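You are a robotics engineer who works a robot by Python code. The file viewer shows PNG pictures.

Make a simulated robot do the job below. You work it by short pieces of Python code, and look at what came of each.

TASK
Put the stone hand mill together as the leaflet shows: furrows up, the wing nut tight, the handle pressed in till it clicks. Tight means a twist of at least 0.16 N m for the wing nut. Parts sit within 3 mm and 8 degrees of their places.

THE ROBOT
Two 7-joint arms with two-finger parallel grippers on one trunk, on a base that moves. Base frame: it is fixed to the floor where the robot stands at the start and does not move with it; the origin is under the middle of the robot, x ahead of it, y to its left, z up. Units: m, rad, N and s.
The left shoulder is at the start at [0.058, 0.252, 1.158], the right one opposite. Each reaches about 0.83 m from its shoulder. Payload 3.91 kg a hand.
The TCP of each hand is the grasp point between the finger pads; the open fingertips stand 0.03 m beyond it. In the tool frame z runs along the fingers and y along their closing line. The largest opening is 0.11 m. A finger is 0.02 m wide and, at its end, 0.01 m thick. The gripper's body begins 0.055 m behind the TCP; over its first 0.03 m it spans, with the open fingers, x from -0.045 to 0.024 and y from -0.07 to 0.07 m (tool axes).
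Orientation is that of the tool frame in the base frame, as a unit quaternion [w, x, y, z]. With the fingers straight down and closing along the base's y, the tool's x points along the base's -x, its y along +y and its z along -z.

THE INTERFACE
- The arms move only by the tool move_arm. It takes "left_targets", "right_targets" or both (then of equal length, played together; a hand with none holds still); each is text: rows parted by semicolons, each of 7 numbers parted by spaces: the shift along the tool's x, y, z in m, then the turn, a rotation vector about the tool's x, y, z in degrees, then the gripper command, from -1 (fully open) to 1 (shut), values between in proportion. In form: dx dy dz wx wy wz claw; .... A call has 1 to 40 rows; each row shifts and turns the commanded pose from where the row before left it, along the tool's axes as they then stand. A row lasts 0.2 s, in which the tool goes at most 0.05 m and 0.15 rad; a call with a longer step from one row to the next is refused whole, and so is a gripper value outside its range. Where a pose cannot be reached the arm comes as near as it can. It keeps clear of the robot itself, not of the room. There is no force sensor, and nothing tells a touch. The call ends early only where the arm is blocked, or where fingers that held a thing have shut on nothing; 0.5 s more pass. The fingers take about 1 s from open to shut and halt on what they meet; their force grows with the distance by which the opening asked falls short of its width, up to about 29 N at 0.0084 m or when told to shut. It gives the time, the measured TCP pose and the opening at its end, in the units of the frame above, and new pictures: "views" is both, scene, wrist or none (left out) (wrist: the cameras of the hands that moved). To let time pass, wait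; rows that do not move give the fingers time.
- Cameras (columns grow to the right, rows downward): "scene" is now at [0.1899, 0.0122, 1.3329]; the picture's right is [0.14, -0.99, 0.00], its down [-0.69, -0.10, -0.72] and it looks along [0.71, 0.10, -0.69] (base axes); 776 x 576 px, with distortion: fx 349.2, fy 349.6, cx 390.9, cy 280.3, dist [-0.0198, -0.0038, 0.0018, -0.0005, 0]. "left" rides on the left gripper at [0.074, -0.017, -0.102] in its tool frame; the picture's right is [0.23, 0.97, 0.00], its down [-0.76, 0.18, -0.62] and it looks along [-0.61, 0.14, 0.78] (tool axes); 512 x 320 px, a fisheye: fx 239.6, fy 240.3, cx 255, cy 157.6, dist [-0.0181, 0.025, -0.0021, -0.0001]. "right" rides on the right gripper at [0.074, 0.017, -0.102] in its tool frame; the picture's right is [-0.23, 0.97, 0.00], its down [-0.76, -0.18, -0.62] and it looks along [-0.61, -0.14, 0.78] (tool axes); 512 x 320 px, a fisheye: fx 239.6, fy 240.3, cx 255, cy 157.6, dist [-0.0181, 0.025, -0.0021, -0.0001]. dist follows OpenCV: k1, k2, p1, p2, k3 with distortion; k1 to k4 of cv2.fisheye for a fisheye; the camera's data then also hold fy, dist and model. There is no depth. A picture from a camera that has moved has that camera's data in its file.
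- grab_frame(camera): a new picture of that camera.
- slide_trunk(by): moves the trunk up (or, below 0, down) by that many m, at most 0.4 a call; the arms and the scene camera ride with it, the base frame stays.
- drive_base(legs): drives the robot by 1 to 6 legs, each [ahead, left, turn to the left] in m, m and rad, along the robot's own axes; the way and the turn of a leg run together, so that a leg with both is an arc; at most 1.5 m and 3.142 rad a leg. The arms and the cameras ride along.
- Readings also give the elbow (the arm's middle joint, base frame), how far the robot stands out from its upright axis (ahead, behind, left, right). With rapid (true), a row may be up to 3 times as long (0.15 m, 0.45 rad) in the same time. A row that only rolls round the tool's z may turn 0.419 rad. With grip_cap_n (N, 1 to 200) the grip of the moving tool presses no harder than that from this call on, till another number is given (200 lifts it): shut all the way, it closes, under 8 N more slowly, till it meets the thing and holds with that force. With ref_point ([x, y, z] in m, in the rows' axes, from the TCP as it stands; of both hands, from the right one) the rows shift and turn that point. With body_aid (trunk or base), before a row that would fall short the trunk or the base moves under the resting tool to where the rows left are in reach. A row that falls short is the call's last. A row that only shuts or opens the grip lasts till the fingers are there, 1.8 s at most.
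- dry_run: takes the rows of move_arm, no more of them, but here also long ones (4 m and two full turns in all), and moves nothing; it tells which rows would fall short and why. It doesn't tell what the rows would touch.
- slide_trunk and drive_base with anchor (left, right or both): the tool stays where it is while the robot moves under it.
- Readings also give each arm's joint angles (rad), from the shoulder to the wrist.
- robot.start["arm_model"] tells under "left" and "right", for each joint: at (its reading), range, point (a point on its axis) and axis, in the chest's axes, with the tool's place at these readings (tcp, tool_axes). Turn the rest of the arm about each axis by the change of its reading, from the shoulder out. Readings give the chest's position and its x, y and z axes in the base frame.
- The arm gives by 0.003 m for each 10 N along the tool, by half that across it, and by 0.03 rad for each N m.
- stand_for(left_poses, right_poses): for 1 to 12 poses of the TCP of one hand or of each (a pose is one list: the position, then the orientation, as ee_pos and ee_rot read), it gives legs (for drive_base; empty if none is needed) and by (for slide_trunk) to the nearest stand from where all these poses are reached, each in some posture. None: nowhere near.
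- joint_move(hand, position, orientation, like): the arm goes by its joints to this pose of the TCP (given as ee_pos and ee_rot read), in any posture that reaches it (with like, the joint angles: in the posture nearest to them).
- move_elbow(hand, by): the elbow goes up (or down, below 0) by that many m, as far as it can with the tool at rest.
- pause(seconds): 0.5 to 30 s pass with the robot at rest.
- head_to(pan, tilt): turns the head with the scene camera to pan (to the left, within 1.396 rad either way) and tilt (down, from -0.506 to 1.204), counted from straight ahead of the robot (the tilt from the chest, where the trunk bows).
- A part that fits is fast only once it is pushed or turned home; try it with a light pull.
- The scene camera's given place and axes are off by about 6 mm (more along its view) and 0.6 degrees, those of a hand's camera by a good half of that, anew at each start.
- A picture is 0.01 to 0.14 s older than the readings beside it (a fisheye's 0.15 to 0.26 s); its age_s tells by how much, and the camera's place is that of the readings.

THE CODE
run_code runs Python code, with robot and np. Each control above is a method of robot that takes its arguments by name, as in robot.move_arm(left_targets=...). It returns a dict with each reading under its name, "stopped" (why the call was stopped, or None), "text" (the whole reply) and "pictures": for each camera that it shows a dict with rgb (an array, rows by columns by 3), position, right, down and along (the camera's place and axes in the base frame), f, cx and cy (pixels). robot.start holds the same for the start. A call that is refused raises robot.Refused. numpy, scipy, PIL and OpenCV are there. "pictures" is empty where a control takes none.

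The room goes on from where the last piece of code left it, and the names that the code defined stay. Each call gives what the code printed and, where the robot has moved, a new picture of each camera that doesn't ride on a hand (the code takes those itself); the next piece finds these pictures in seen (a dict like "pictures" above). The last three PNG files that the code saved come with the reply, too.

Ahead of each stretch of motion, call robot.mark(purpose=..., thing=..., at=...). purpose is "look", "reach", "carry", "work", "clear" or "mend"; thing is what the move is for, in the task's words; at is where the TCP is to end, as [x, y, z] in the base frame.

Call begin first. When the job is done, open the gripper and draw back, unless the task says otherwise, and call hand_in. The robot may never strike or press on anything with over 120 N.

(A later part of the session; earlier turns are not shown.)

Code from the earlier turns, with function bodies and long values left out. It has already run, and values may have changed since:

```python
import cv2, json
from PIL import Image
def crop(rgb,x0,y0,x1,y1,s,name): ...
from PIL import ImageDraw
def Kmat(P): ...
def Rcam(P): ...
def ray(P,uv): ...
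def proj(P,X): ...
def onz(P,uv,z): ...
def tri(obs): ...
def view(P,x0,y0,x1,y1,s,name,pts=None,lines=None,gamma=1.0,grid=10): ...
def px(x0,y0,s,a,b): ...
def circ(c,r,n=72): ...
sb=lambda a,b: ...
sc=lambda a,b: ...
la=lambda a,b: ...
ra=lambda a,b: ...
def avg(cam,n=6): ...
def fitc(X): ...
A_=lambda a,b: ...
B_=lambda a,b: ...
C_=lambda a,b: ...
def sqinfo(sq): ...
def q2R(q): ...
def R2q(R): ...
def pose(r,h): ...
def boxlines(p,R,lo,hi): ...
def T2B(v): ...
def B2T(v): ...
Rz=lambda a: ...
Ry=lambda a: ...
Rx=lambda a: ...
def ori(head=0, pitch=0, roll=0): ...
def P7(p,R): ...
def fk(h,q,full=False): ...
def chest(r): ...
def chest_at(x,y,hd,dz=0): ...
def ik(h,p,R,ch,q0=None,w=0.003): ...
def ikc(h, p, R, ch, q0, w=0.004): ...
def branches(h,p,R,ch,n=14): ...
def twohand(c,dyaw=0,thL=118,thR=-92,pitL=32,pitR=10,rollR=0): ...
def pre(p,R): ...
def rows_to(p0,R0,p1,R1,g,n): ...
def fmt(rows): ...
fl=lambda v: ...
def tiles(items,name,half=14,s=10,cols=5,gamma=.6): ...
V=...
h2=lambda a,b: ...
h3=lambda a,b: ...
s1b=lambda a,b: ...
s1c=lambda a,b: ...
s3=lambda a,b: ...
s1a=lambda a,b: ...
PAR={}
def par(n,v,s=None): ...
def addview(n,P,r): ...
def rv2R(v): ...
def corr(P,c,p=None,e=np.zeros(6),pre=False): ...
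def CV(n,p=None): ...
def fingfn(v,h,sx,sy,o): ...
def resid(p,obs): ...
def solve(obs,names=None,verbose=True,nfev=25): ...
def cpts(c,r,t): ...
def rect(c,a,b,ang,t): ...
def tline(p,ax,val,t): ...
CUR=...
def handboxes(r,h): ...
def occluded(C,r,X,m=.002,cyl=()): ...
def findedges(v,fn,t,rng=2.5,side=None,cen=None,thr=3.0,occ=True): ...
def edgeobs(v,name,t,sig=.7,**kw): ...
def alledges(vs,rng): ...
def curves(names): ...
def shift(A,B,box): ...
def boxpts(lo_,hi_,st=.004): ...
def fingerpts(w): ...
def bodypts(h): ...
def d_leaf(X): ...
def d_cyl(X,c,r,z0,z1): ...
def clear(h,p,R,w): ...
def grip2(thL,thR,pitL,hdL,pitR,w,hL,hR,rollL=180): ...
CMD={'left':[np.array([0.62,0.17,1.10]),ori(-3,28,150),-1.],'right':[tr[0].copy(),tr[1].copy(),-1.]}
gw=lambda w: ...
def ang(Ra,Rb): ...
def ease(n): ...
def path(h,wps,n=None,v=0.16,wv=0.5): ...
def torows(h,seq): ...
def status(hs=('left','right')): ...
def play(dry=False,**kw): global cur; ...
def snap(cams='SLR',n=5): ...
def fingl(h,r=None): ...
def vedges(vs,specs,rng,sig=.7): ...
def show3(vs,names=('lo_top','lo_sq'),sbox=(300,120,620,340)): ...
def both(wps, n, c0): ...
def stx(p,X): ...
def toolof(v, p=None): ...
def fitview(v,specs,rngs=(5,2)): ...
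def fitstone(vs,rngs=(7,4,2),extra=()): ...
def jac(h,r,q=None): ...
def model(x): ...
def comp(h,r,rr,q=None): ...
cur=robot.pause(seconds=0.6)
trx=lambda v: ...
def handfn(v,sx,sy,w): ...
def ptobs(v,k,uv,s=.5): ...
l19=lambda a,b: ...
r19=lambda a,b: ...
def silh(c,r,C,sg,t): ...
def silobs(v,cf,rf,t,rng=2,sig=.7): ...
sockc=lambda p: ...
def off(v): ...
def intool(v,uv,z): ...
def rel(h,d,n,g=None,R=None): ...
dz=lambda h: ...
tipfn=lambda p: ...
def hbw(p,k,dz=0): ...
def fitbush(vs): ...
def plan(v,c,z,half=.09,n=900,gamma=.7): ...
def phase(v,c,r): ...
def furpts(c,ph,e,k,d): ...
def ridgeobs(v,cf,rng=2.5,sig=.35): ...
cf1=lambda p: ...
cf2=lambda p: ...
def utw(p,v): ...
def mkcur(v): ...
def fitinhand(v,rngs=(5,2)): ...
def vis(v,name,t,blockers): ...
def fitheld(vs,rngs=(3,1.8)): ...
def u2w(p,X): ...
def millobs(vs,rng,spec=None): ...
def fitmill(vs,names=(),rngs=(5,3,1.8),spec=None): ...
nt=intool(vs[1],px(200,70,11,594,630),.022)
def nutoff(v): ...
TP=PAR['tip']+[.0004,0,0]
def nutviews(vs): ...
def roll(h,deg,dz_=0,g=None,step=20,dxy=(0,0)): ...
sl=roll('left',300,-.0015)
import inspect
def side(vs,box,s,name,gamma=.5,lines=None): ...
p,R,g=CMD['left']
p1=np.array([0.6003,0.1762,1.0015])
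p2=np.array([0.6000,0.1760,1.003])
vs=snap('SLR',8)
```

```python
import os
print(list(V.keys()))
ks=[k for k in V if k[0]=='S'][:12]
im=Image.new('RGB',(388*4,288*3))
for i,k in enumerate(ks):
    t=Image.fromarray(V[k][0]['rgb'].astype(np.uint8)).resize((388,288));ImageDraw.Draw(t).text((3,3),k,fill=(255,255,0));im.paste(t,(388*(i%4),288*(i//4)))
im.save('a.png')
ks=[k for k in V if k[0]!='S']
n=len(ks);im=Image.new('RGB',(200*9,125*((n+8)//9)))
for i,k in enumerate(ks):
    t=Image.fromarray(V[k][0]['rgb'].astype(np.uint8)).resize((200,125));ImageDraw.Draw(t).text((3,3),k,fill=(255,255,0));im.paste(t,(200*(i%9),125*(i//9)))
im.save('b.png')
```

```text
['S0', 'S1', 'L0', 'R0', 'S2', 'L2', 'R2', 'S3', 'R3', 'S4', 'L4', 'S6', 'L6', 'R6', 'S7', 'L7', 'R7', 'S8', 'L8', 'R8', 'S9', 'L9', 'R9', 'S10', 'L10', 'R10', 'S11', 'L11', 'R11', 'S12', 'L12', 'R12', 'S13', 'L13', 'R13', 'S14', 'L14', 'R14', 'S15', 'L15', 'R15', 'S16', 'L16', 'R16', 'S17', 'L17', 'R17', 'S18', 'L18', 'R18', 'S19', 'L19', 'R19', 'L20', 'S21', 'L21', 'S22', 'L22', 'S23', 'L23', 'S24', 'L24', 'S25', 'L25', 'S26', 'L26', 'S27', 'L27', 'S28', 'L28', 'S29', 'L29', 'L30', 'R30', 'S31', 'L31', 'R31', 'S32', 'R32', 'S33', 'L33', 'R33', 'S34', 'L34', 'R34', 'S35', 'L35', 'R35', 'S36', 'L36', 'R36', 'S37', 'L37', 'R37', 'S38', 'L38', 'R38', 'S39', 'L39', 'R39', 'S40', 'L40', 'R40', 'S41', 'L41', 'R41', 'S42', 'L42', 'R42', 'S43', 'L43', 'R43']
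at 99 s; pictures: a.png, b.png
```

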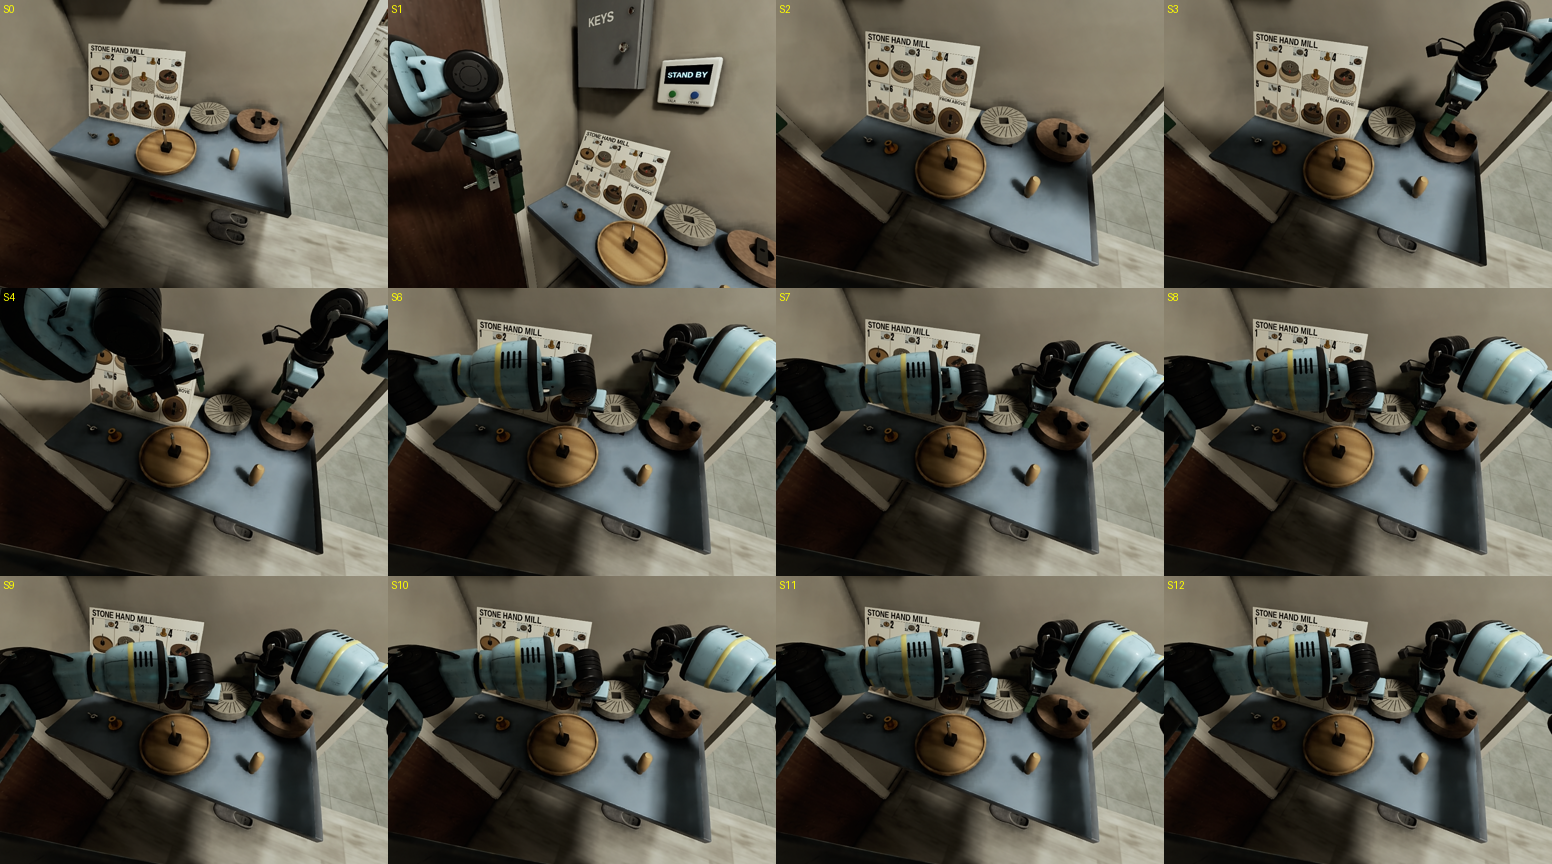

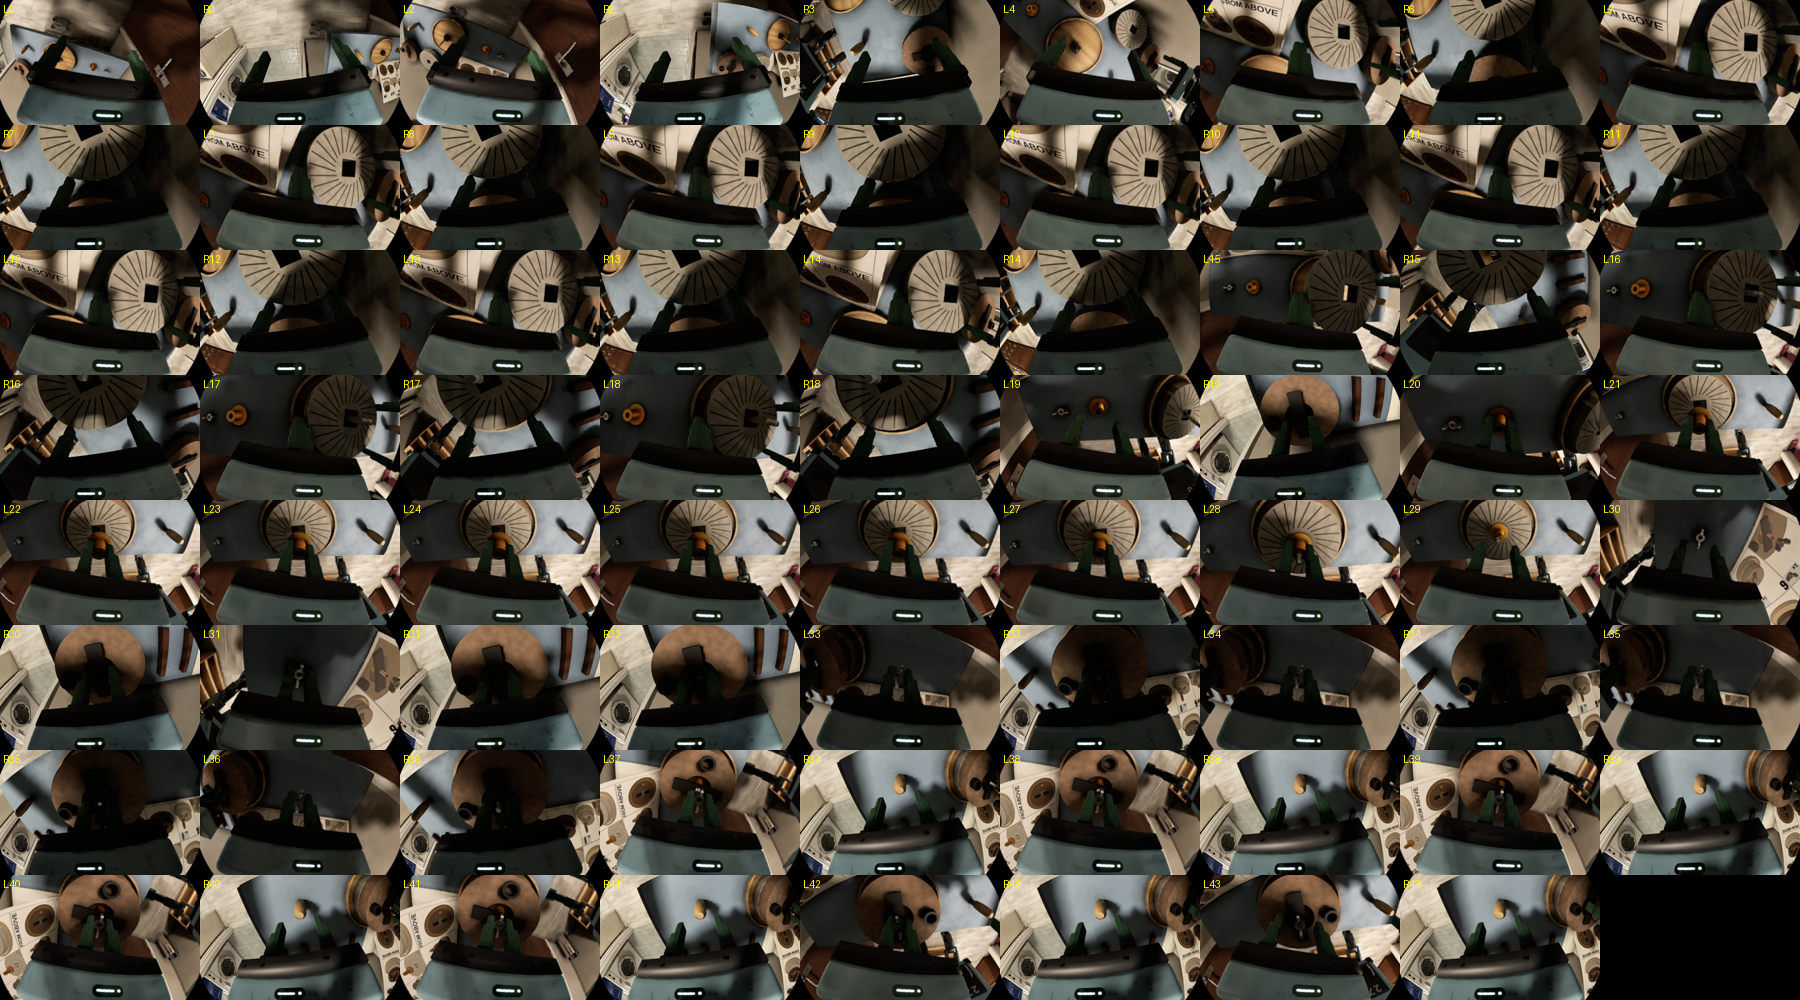

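```python
view(CV('S2'),175,160,400,280,8,'a.png',gamma=.7)
view(CV('L30'),340,0,512,220,5,'b.png',gamma=.8)
side(['S2','S29','S37'],(325,265,370,335),12,'c.png')
```

```text
at 99 s; pictures: a.png, b.png, c.png
```

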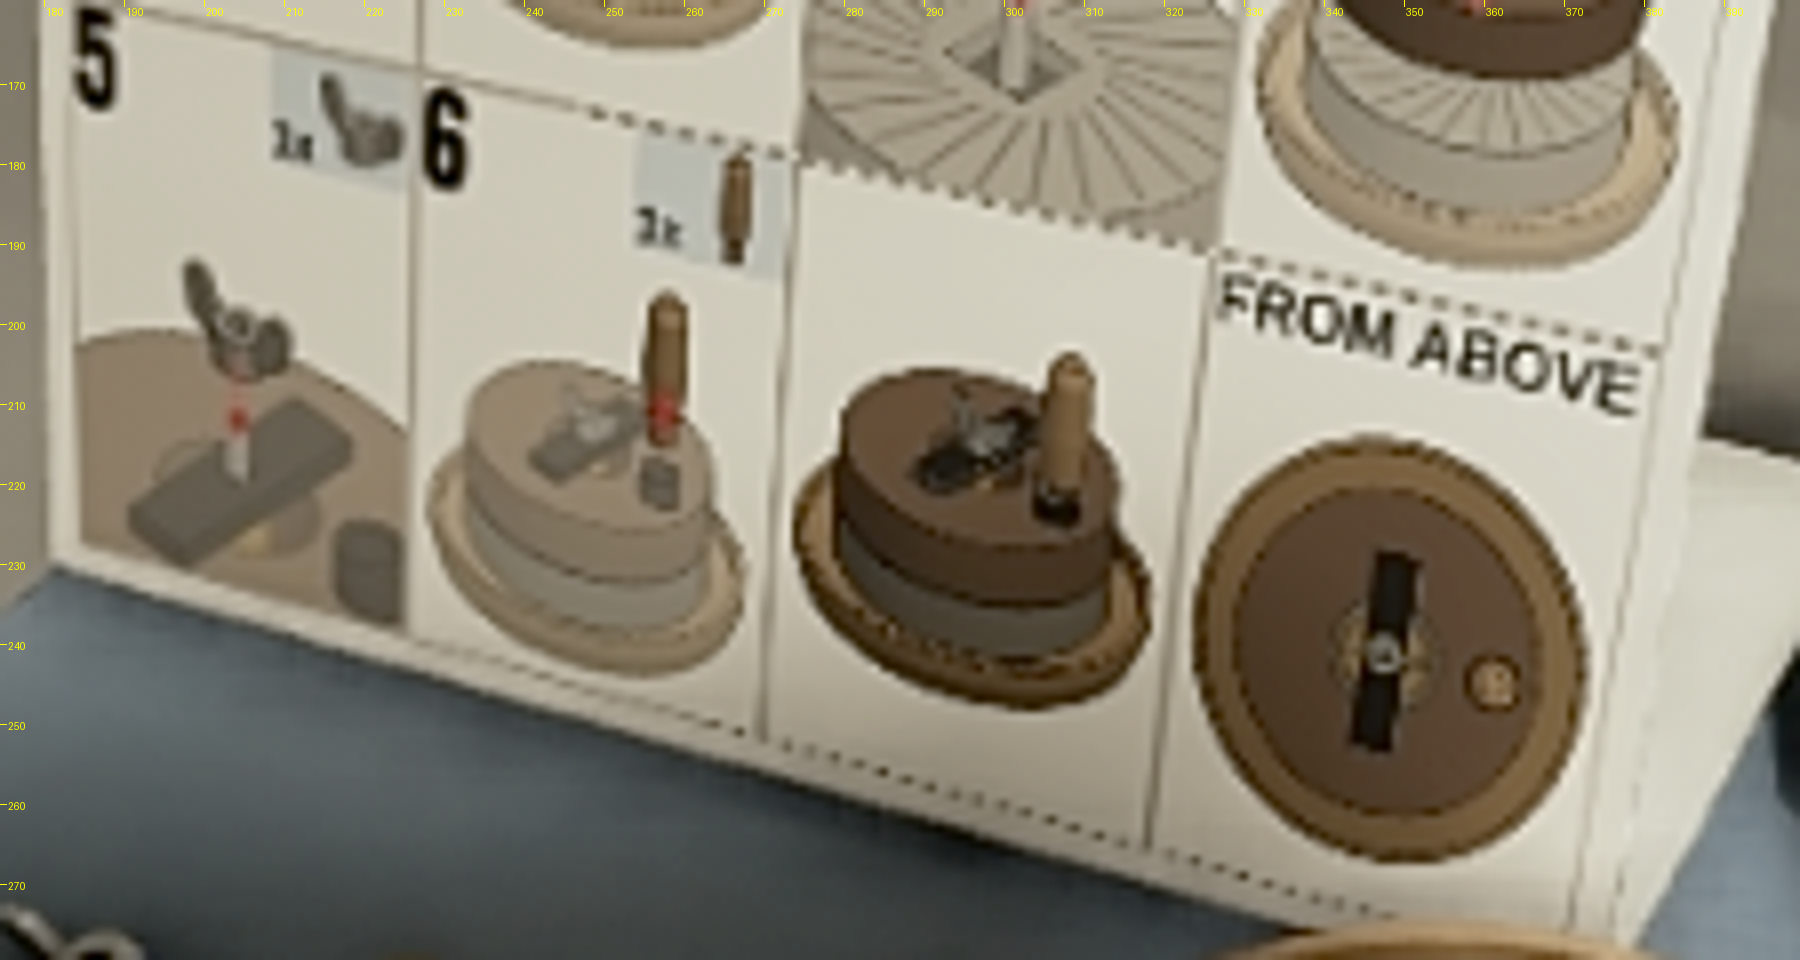

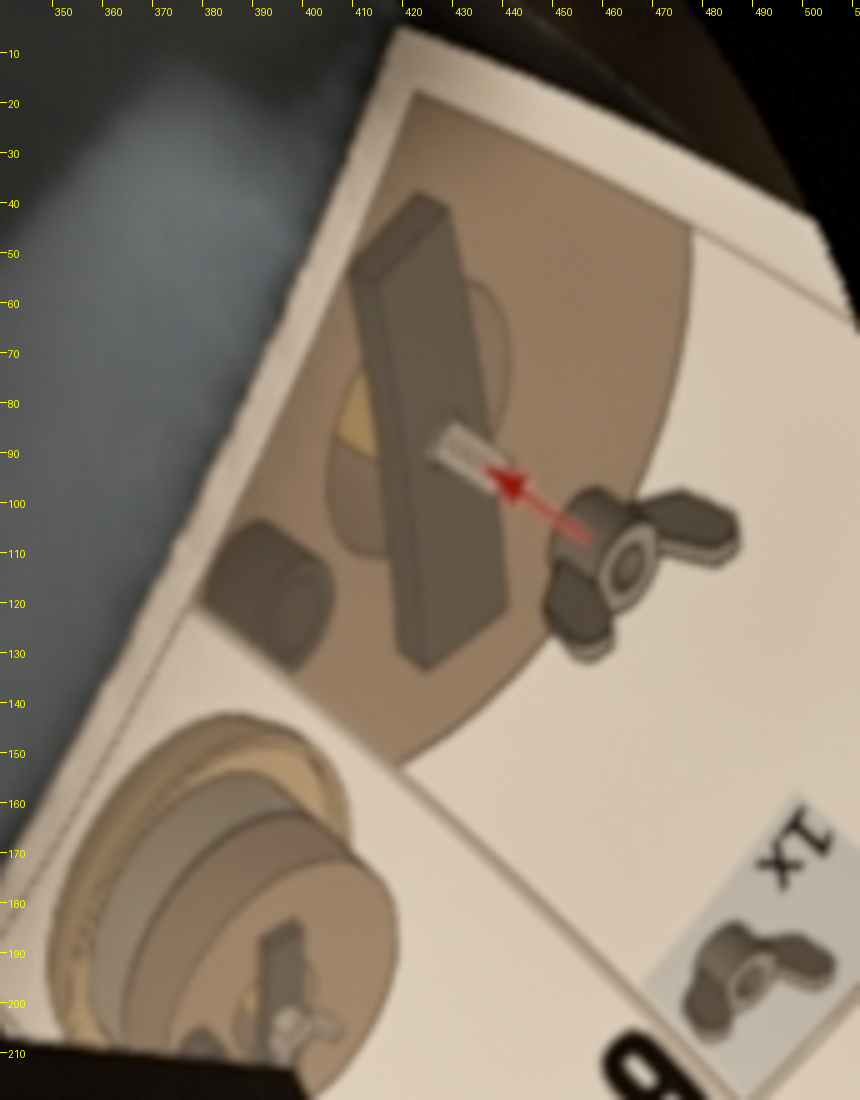

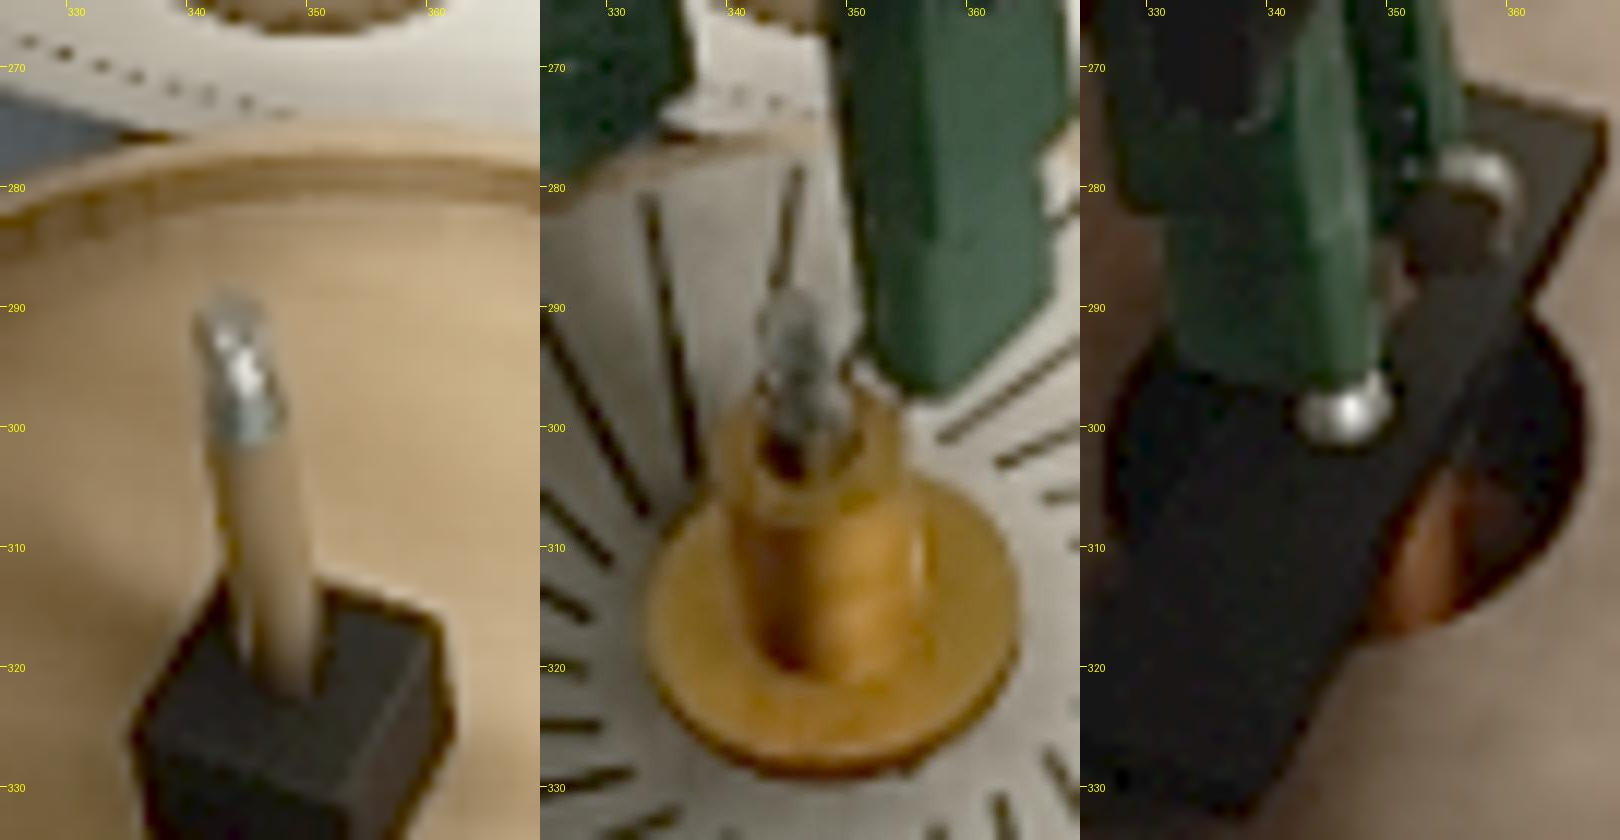

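```python
def topview(v,c,z,half=.026,N=780,head=None,gamma=.5):
    C=CV(v);u=np.linspace(-half,half,N);A,B=np.meshgrid(u,u)
    d=C['position'][:2]-c[:2];d/=np.linalg.norm(d)
    if head is not None: d=np.array([np.cos(np.radians(head)),np.sin(np.radians(head))])
    e=np.array([-d[1],d[0]])   # camera at the bottom of the picture
    X=np.c_[c[0]+A.ravel()*e[0]+B.ravel()*d[0],c[1]+A.ravel()*e[1]+B.ravel()*d[1],np.full(N*N,z)]
    uv=proj(C,X).astype(np.float32);g=(255*(C['rgb']/255.)**gamma).astype(np.float32)
    return np.clip(cv2.remap(g,uv[:,0].reshape(N,N),uv[:,1].reshape(N,N),cv2.INTER_CUBIC),0,255).astype(np.uint8)
ims=[]
for v in ['L40','L41','L42','L43']:
    t=topview(v,TP,TP[2],half=.012,N=480).astype(float);lo,hi=np.percentile(t[120:360,120:360],[0,100]);t=np.clip((t-lo)/(hi-lo)*220,0,255).astype(np.uint8).copy()
    for r in(3,4,9): cv2.circle(t,(240,240),r*20,(0,255,0),1)
    ims.append(t)
Image.fromarray(np.hstack(ims)).save('a.png')
ims=[]
for v in ['L41','L43']:
    t=topview(v,TP,TP[2],half=.03,N=900).copy()
    for r in(3,4,9,22): cv2.circle(t,(450,450),r*15,(0,255,0),1)
    ims.append(t)
Image.fromarray(np.hstack(ims)).save('b.png')
print(CUR.keys())
```

```text
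dict_keys(['lo_top', 'lo_bot', 'lo_sq', 'up_top', 'up_bot', 'up_bar', 'up_barb', 'tr_top', 'bl_top', 'bl_bot', 'bu_top', 'bu_fl', 'tb_f', 'tb_b', 'tb_r', 'st_top', 'st_sq', 'st_bot', 'st_sqb', 'tr2', 's2_top', 's2_sq', 'eye', 'uh', 'so_top', 'so_bot', 'so_in', 'bu_bot', 'hb_bot', 'hb_fl', 'hb_top', 's2_topS', 's2_topL', 'hb21', 'hb22', 'hb23', 'hb24', 'hb25', 'hb26', 'hb27', 'hb28', 'lo_topS', 'lo_topL', 'lo_topR', 's2_topR', 'h_top', 'h_bot', 'h_eye', 'h_sq', 'rim_in', 'rim_out', 'u_top', 'u_eye', 'u_sq', 'u_sqb', 'u_sot', 'u_sob', 'u_soi'])
at 99 s; pictures: a.png, b.png
```

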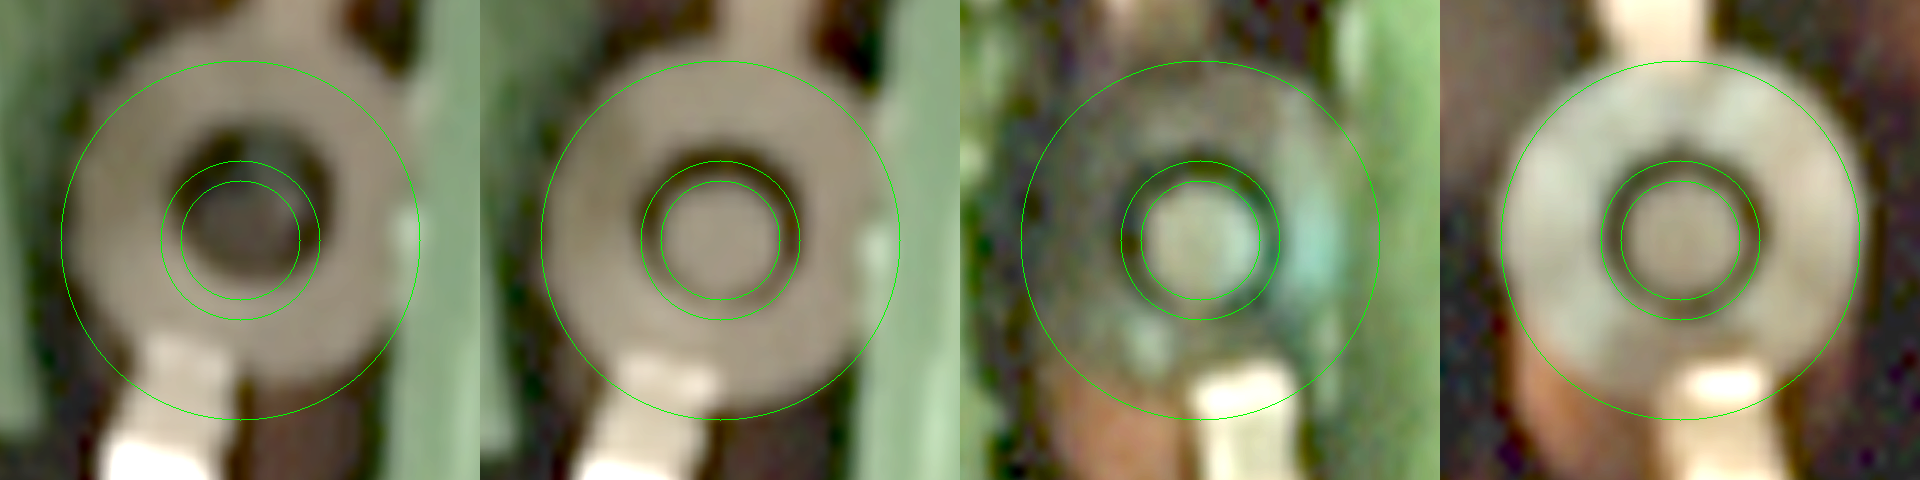

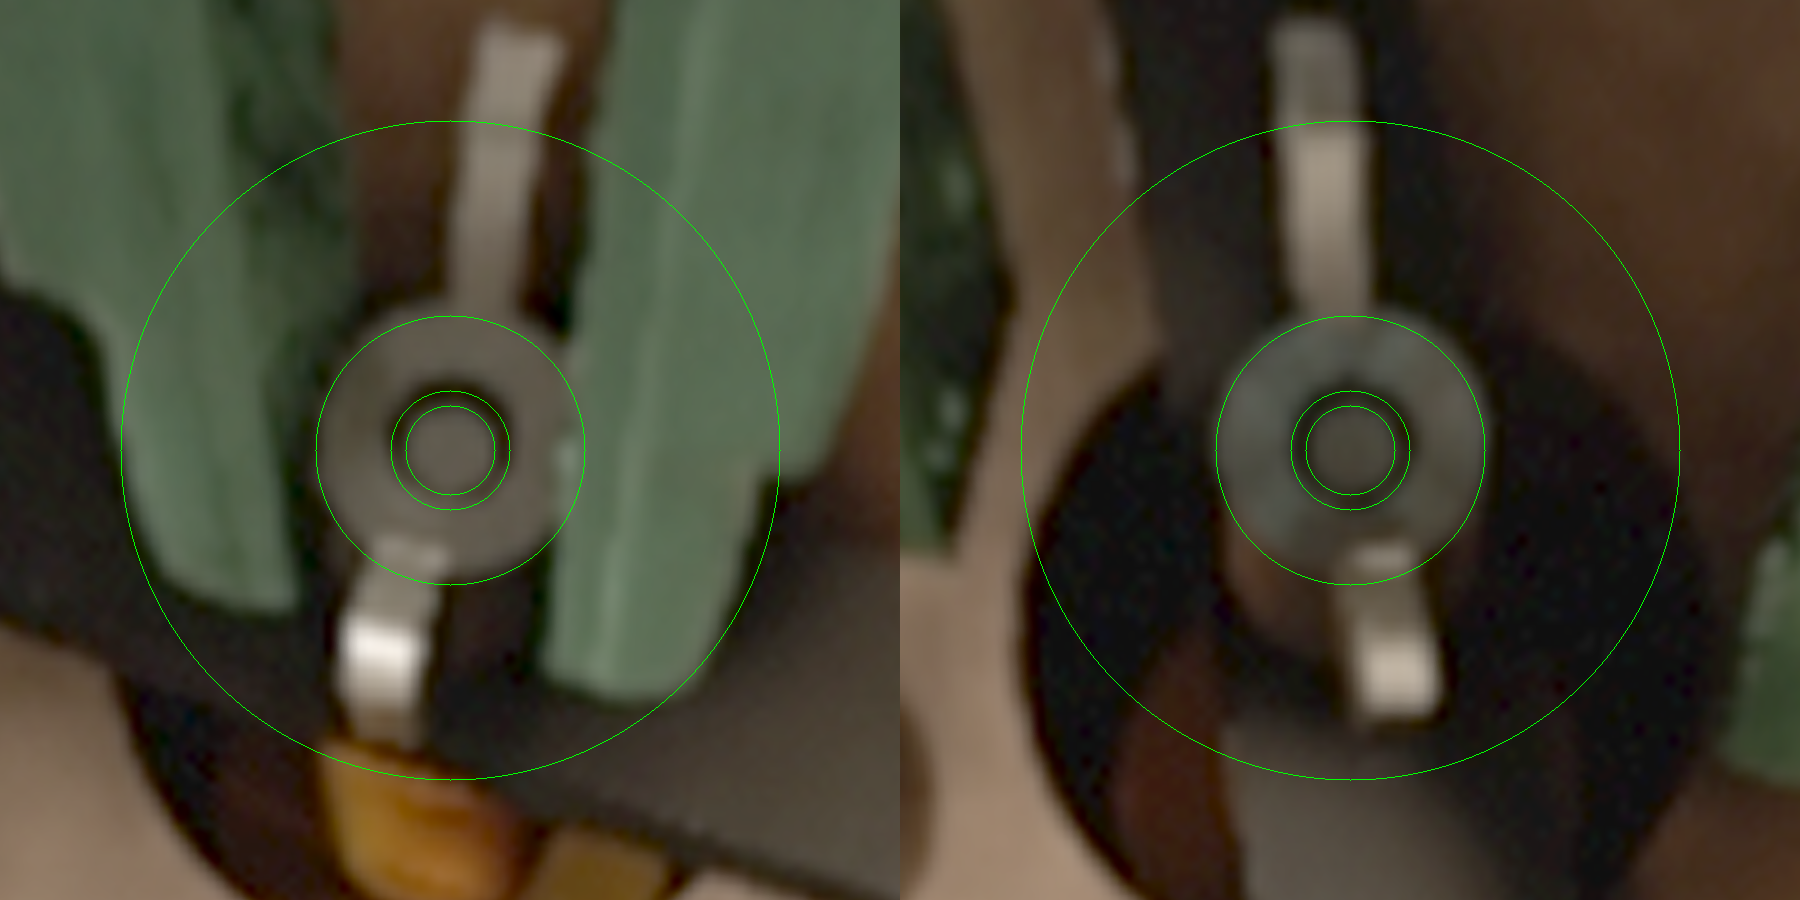

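```python
view(CV('R43'),330,0,512,200,5,'a.png',gamma=.6)
view(CV('S43'),260,240,440,410,5,'b.png',gamma=.6)
for cam,boxes in [('R',{'sock':(430,65,468,110),'barend':(455,112,495,140),'barend2':(470,25,510,55),'trayrim':(360,40,395,130),'handle':(235,50,280,110)}),('S',{'sock':(373,294,400,324),'barend':(316,312,348,336),'tray':(290,360,420,402),'handle':(490,345,535,400),'batten':(410,225,495,295)})]:
    for a,b in[('41','42'),('41','43')]:
        print(cam,a,b,{k:np.round(shift(V[cam+a][0],V[cam+b][0],bx),2) if False else None for k,bx in list(boxes.items())[:0]})
        for k,bx in boxes.items():
            A=cv2.cvtColor(V[cam+a][0]['rgb'].astype(np.float32),cv2.COLOR_RGB2GRAY);B=cv2.cvtColor(V[cam+b][0]['rgb'].astype(np.float32),cv2.COLOR_RGB2GRAY)
            hp=lambda I:(lambda L:cv2.GaussianBlur(L,(0,0),.8)-cv2.GaussianBlur(L,(0,0),3))(np.log(I+10))
            A,B=hp(A),hp(B);x0,y0,x1,y1=bx;M=np.array([[1,0,x0],[0,1,y0]],np.float32)
            try:
                cc,M=cv2.findTransformECC(A[y0:y1,x0:x1],B,M,cv2.MOTION_TRANSLATION,(3,100,1e-5),None,1);print('   ',k,round(cc,2),(M[:,2]-[x0,y0]).round(2))
            except Exception as e: print('   ',k,'fail')
```

```text
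R 41 42 {}
    sock 0.99 [0.6 0.1]
    barend 0.94 [0.34 0.11]
    barend2 0.96 [0.25 0.4 ]
    trayrim 0.96 [0.52 0.48]
    handle 0.99 [ 0.76 -0.02]
R 41 43 {}
    sock 0.99 [ 0.19 -0.53]
    barend 0.96 [ 0.21 -0.31]
    barend2 0.96 [-0.   -0.14]
    trayrim 0.99 [ 0.06 -0.18]
    handle 0.98 [-0.37 -0.54]
S 41 42 {}
    sock 0.99 [-0.45 -0.23]
    barend 0.94 [-0.78 -0.05]
    tray 0.97 [-0.53  0.1 ]
    handle 1.0 [-0.04  0.14]
    batten 0.98 [-0.09 -0.35]
S 41 43 {}
    sock 0.99 [-0.26  0.19]
    barend 0.92 [-0.64  0.41]
    tray 0.92 [-0.48  0.51]
    handle 0.98 [0.43 0.68]
    batten 0.98 [ 0.16 -0.31]
at 99 s; pictures: a.png, b.png
```

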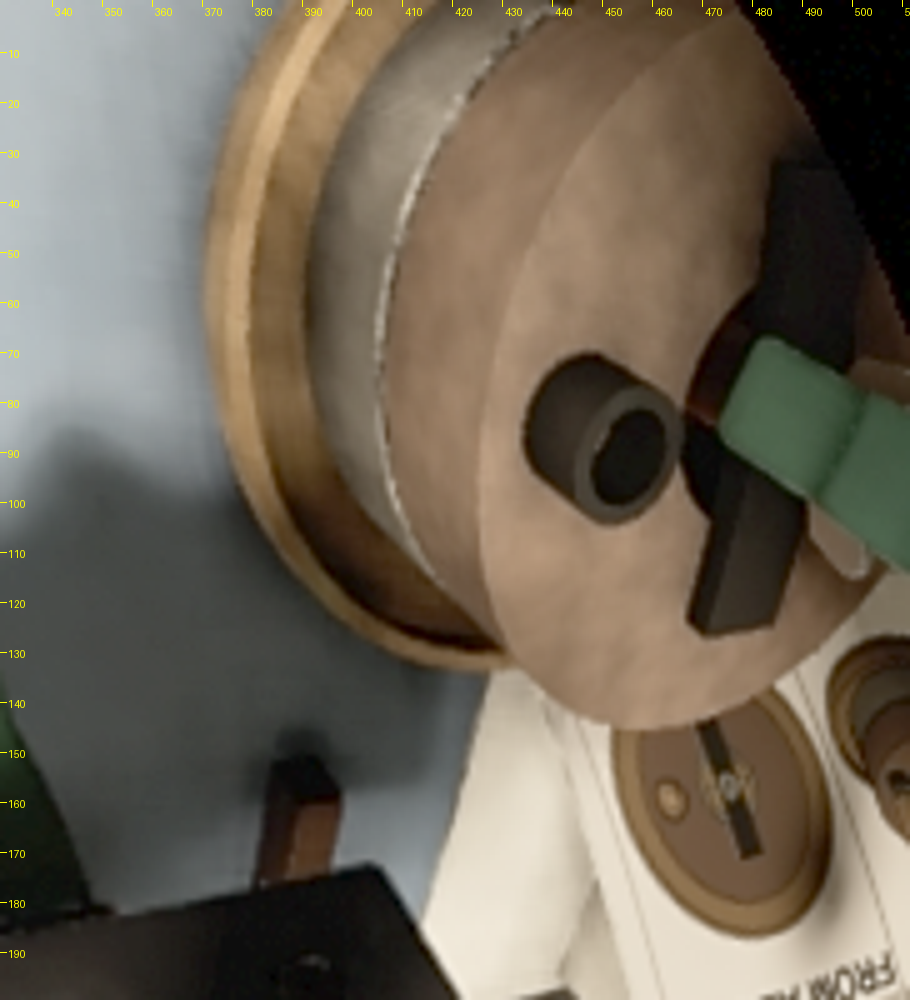

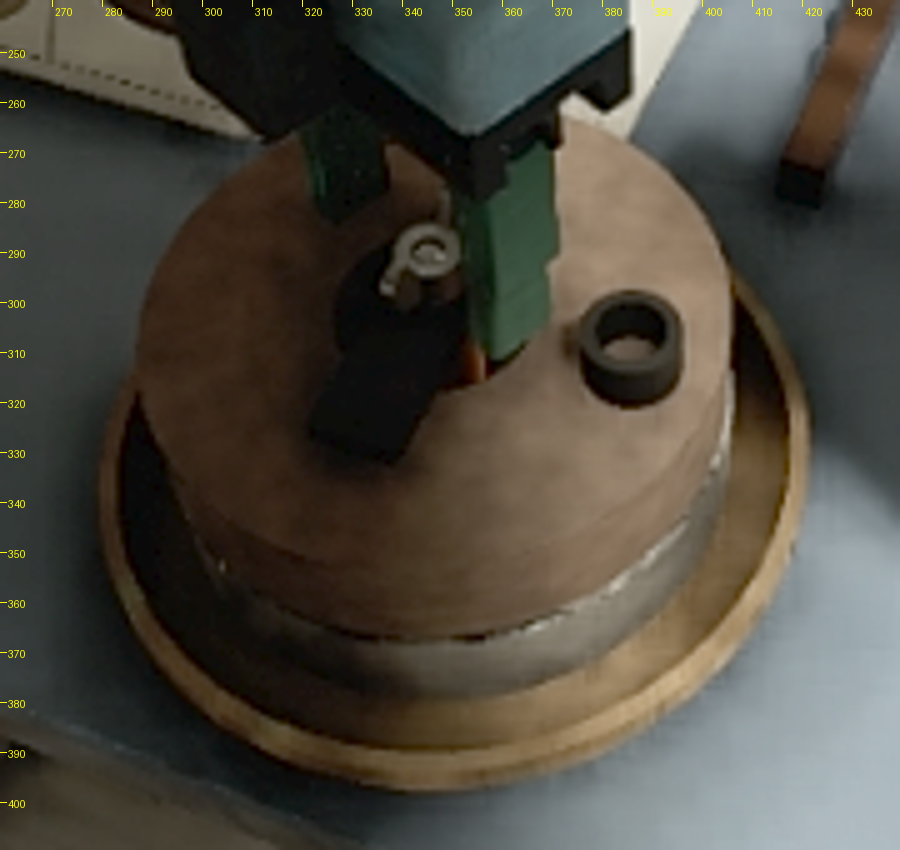

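```python
def wingang(v,a,b,z):
    C=CV(v);A=onz(C,a,z);B=onz(C,b,z);return np.degrees(np.arctan2(*(A-B)[1::-1])),(A+B)/2,np.linalg.norm(A-B)
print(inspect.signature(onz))
print(wingang('L43',(249.7,104),(259.3,161),.988))
robot.mark(purpose='work',thing='wing nut',at=[0.598,0.1755,1.0])
seq=roll('left',-204,-.003,g=gw(.055),step=23,dxy=(-.002,-.0005))
try:
    play(left=seq,views='none')
    vs=snap('SLR',8)
    fitmill(vs,['u2']);print(PAR['u2']);off(vs[1])
    nutviews(vs)
except robot.Refused as e: print(e)
```

```text
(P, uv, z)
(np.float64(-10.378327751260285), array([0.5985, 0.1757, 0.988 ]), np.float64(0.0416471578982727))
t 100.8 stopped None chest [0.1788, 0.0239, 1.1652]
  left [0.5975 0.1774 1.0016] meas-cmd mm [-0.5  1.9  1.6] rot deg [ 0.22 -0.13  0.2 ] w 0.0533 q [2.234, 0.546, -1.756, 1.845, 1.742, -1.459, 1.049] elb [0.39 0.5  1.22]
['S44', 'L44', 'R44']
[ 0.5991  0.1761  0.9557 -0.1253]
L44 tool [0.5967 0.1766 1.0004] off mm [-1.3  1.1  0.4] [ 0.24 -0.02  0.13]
at 101 s; pictures: scene, a.png, b.png, c.png
```

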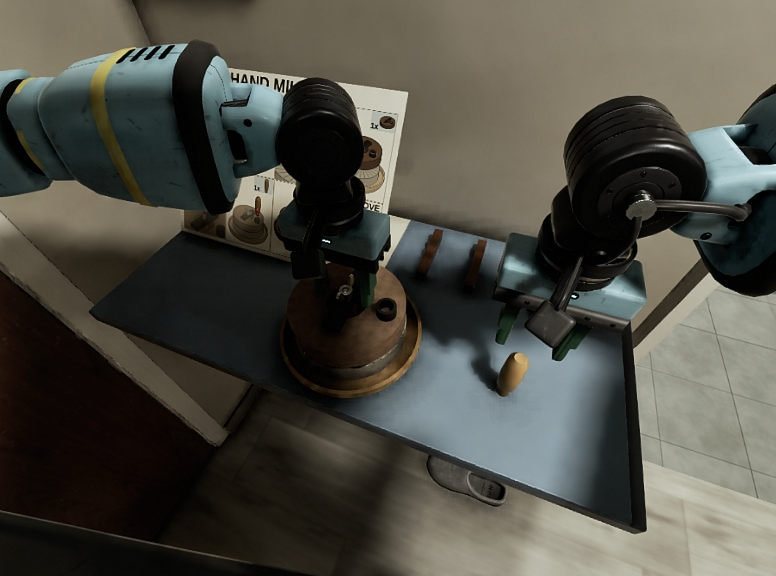

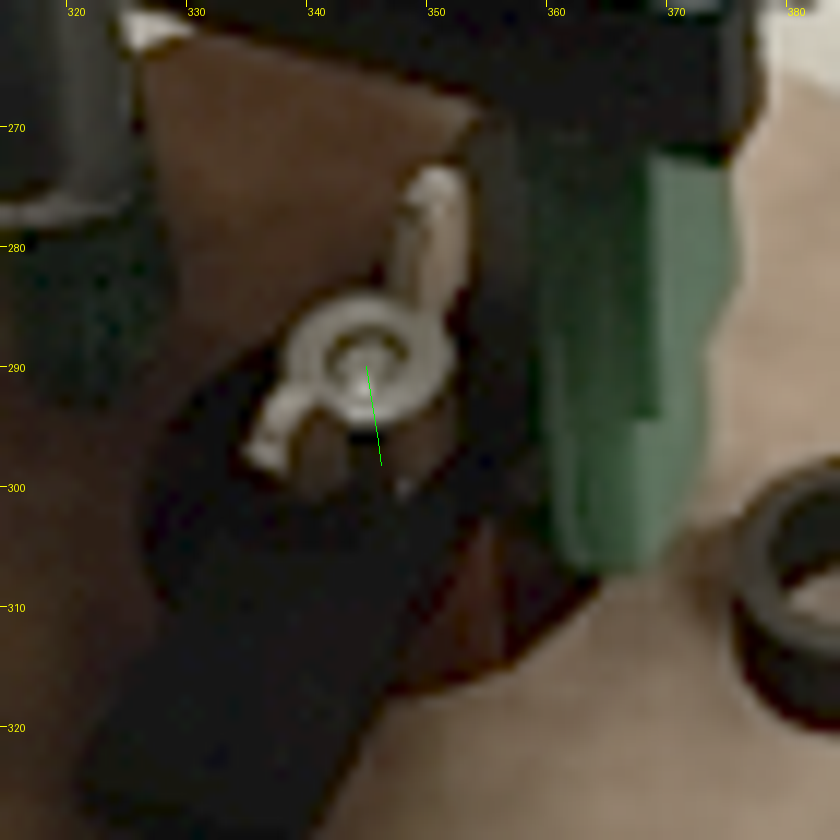

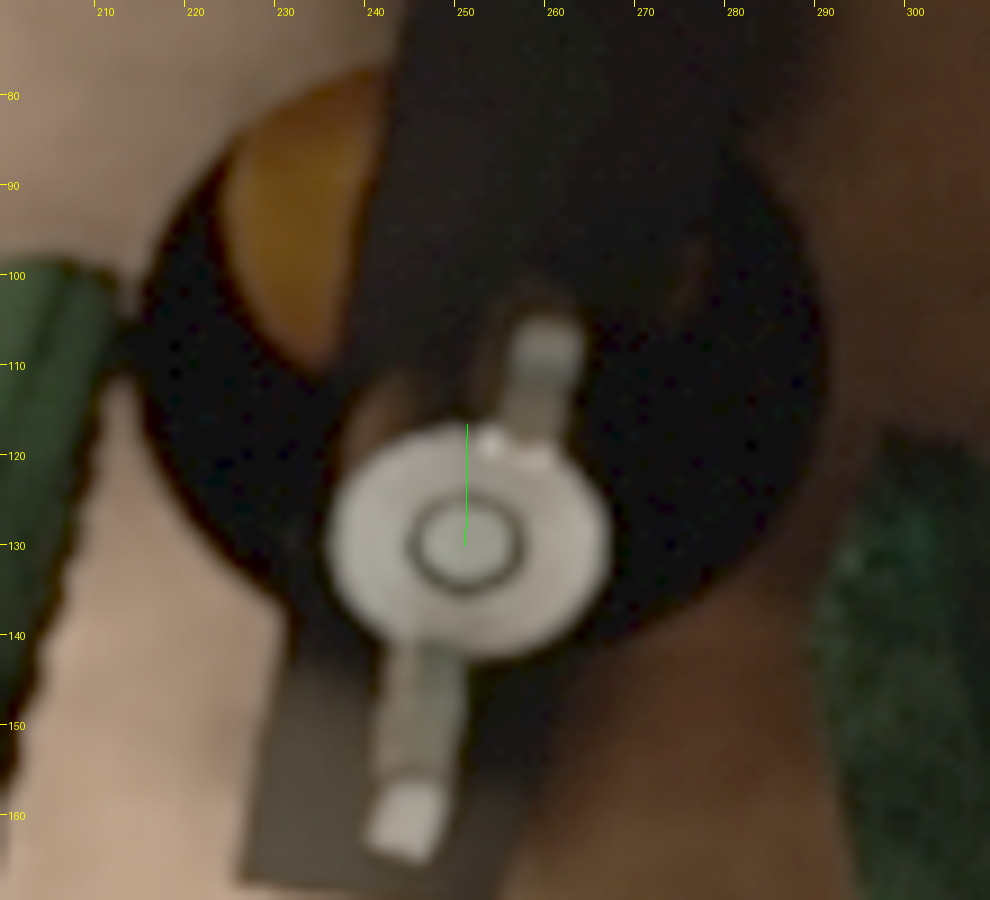

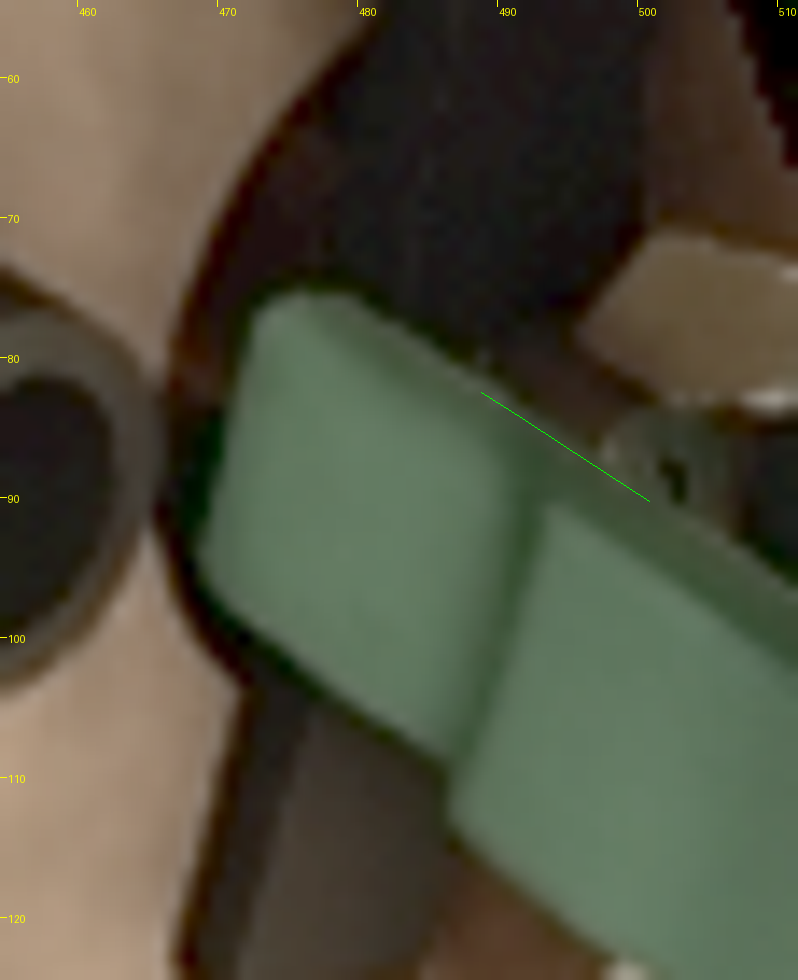

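```python
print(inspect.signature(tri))
print('nt',nt)
for v,uv in[('L41',(253.4,126.2)),('L42',(252.3,129.9)),('L43',(255.3,128.5)),('L44',(251.3,130))]:
    p,R=toolof(v);q=intool(v,uv,p[2]-.9808);pr,Rr=pose(V[v][1],'left')
    print(v,'in tool mm',(q*1e3).round(2),'world',p+R@q,'by reading',pr+Rr@q,'world offset mm',(R@q*1e3).round(1))
print(wingang('L44',(260.5,106),(244.3,162.5),.988))
```

```text
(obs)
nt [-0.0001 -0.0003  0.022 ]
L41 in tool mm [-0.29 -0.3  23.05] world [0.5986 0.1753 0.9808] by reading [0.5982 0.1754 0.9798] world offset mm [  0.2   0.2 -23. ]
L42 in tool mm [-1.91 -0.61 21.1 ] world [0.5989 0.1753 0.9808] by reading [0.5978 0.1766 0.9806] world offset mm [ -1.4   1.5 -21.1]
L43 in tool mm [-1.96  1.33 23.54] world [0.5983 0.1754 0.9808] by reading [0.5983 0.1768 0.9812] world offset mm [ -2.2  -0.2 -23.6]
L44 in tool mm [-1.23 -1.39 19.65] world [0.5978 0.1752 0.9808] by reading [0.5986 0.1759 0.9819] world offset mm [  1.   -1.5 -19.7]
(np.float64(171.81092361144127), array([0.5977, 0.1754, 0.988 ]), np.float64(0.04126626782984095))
at 101 s; pictures: none, as the robot has not moved
```

```python
robot.mark(purpose='work',thing='wing nut',at=[0.5985,0.175,0.998])
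p,R,g=CMD['left'];p1=np.array([.5986,.1747,.9995])
seq=[[p+(p1-p)*.5,R,gw(.036)],[p1,R,gw(.018)],[p1,R,1.]]
seq+=[[p1+[0,0,-.001*(i+1)],Rz(-23*(i+1))@R,1.] for i in range(2)]
play(left=seq,views='none')
vs=snap('SLR',8)
fitmill(vs,['u2']);print(PAR['u2']);off(vs[1])
nutviews(vs)
```

```text
t 102.7 stopped None chest [0.1793, 0.0238, 1.1647]
  left [0.5976 0.1769 1.0014] meas-cmd mm [-1.   2.2  3.9] rot deg [-0.   -0.26 -0.  ] w 0.0166 q [2.204, 0.55, -1.717, 1.845, 1.721, -1.485, 0.246] elb [0.39 0.51 1.21]
['S45', 'L45', 'R45']
[ 0.599   0.176   0.9561 -0.1343]
L45 tool [0.5982 0.1762 1.001 ] off mm [-0.4  1.5  3.5] [ 0.13 -0.13 -0.01]
at 103 s; pictures: scene, a.png, b.png, c.png
```

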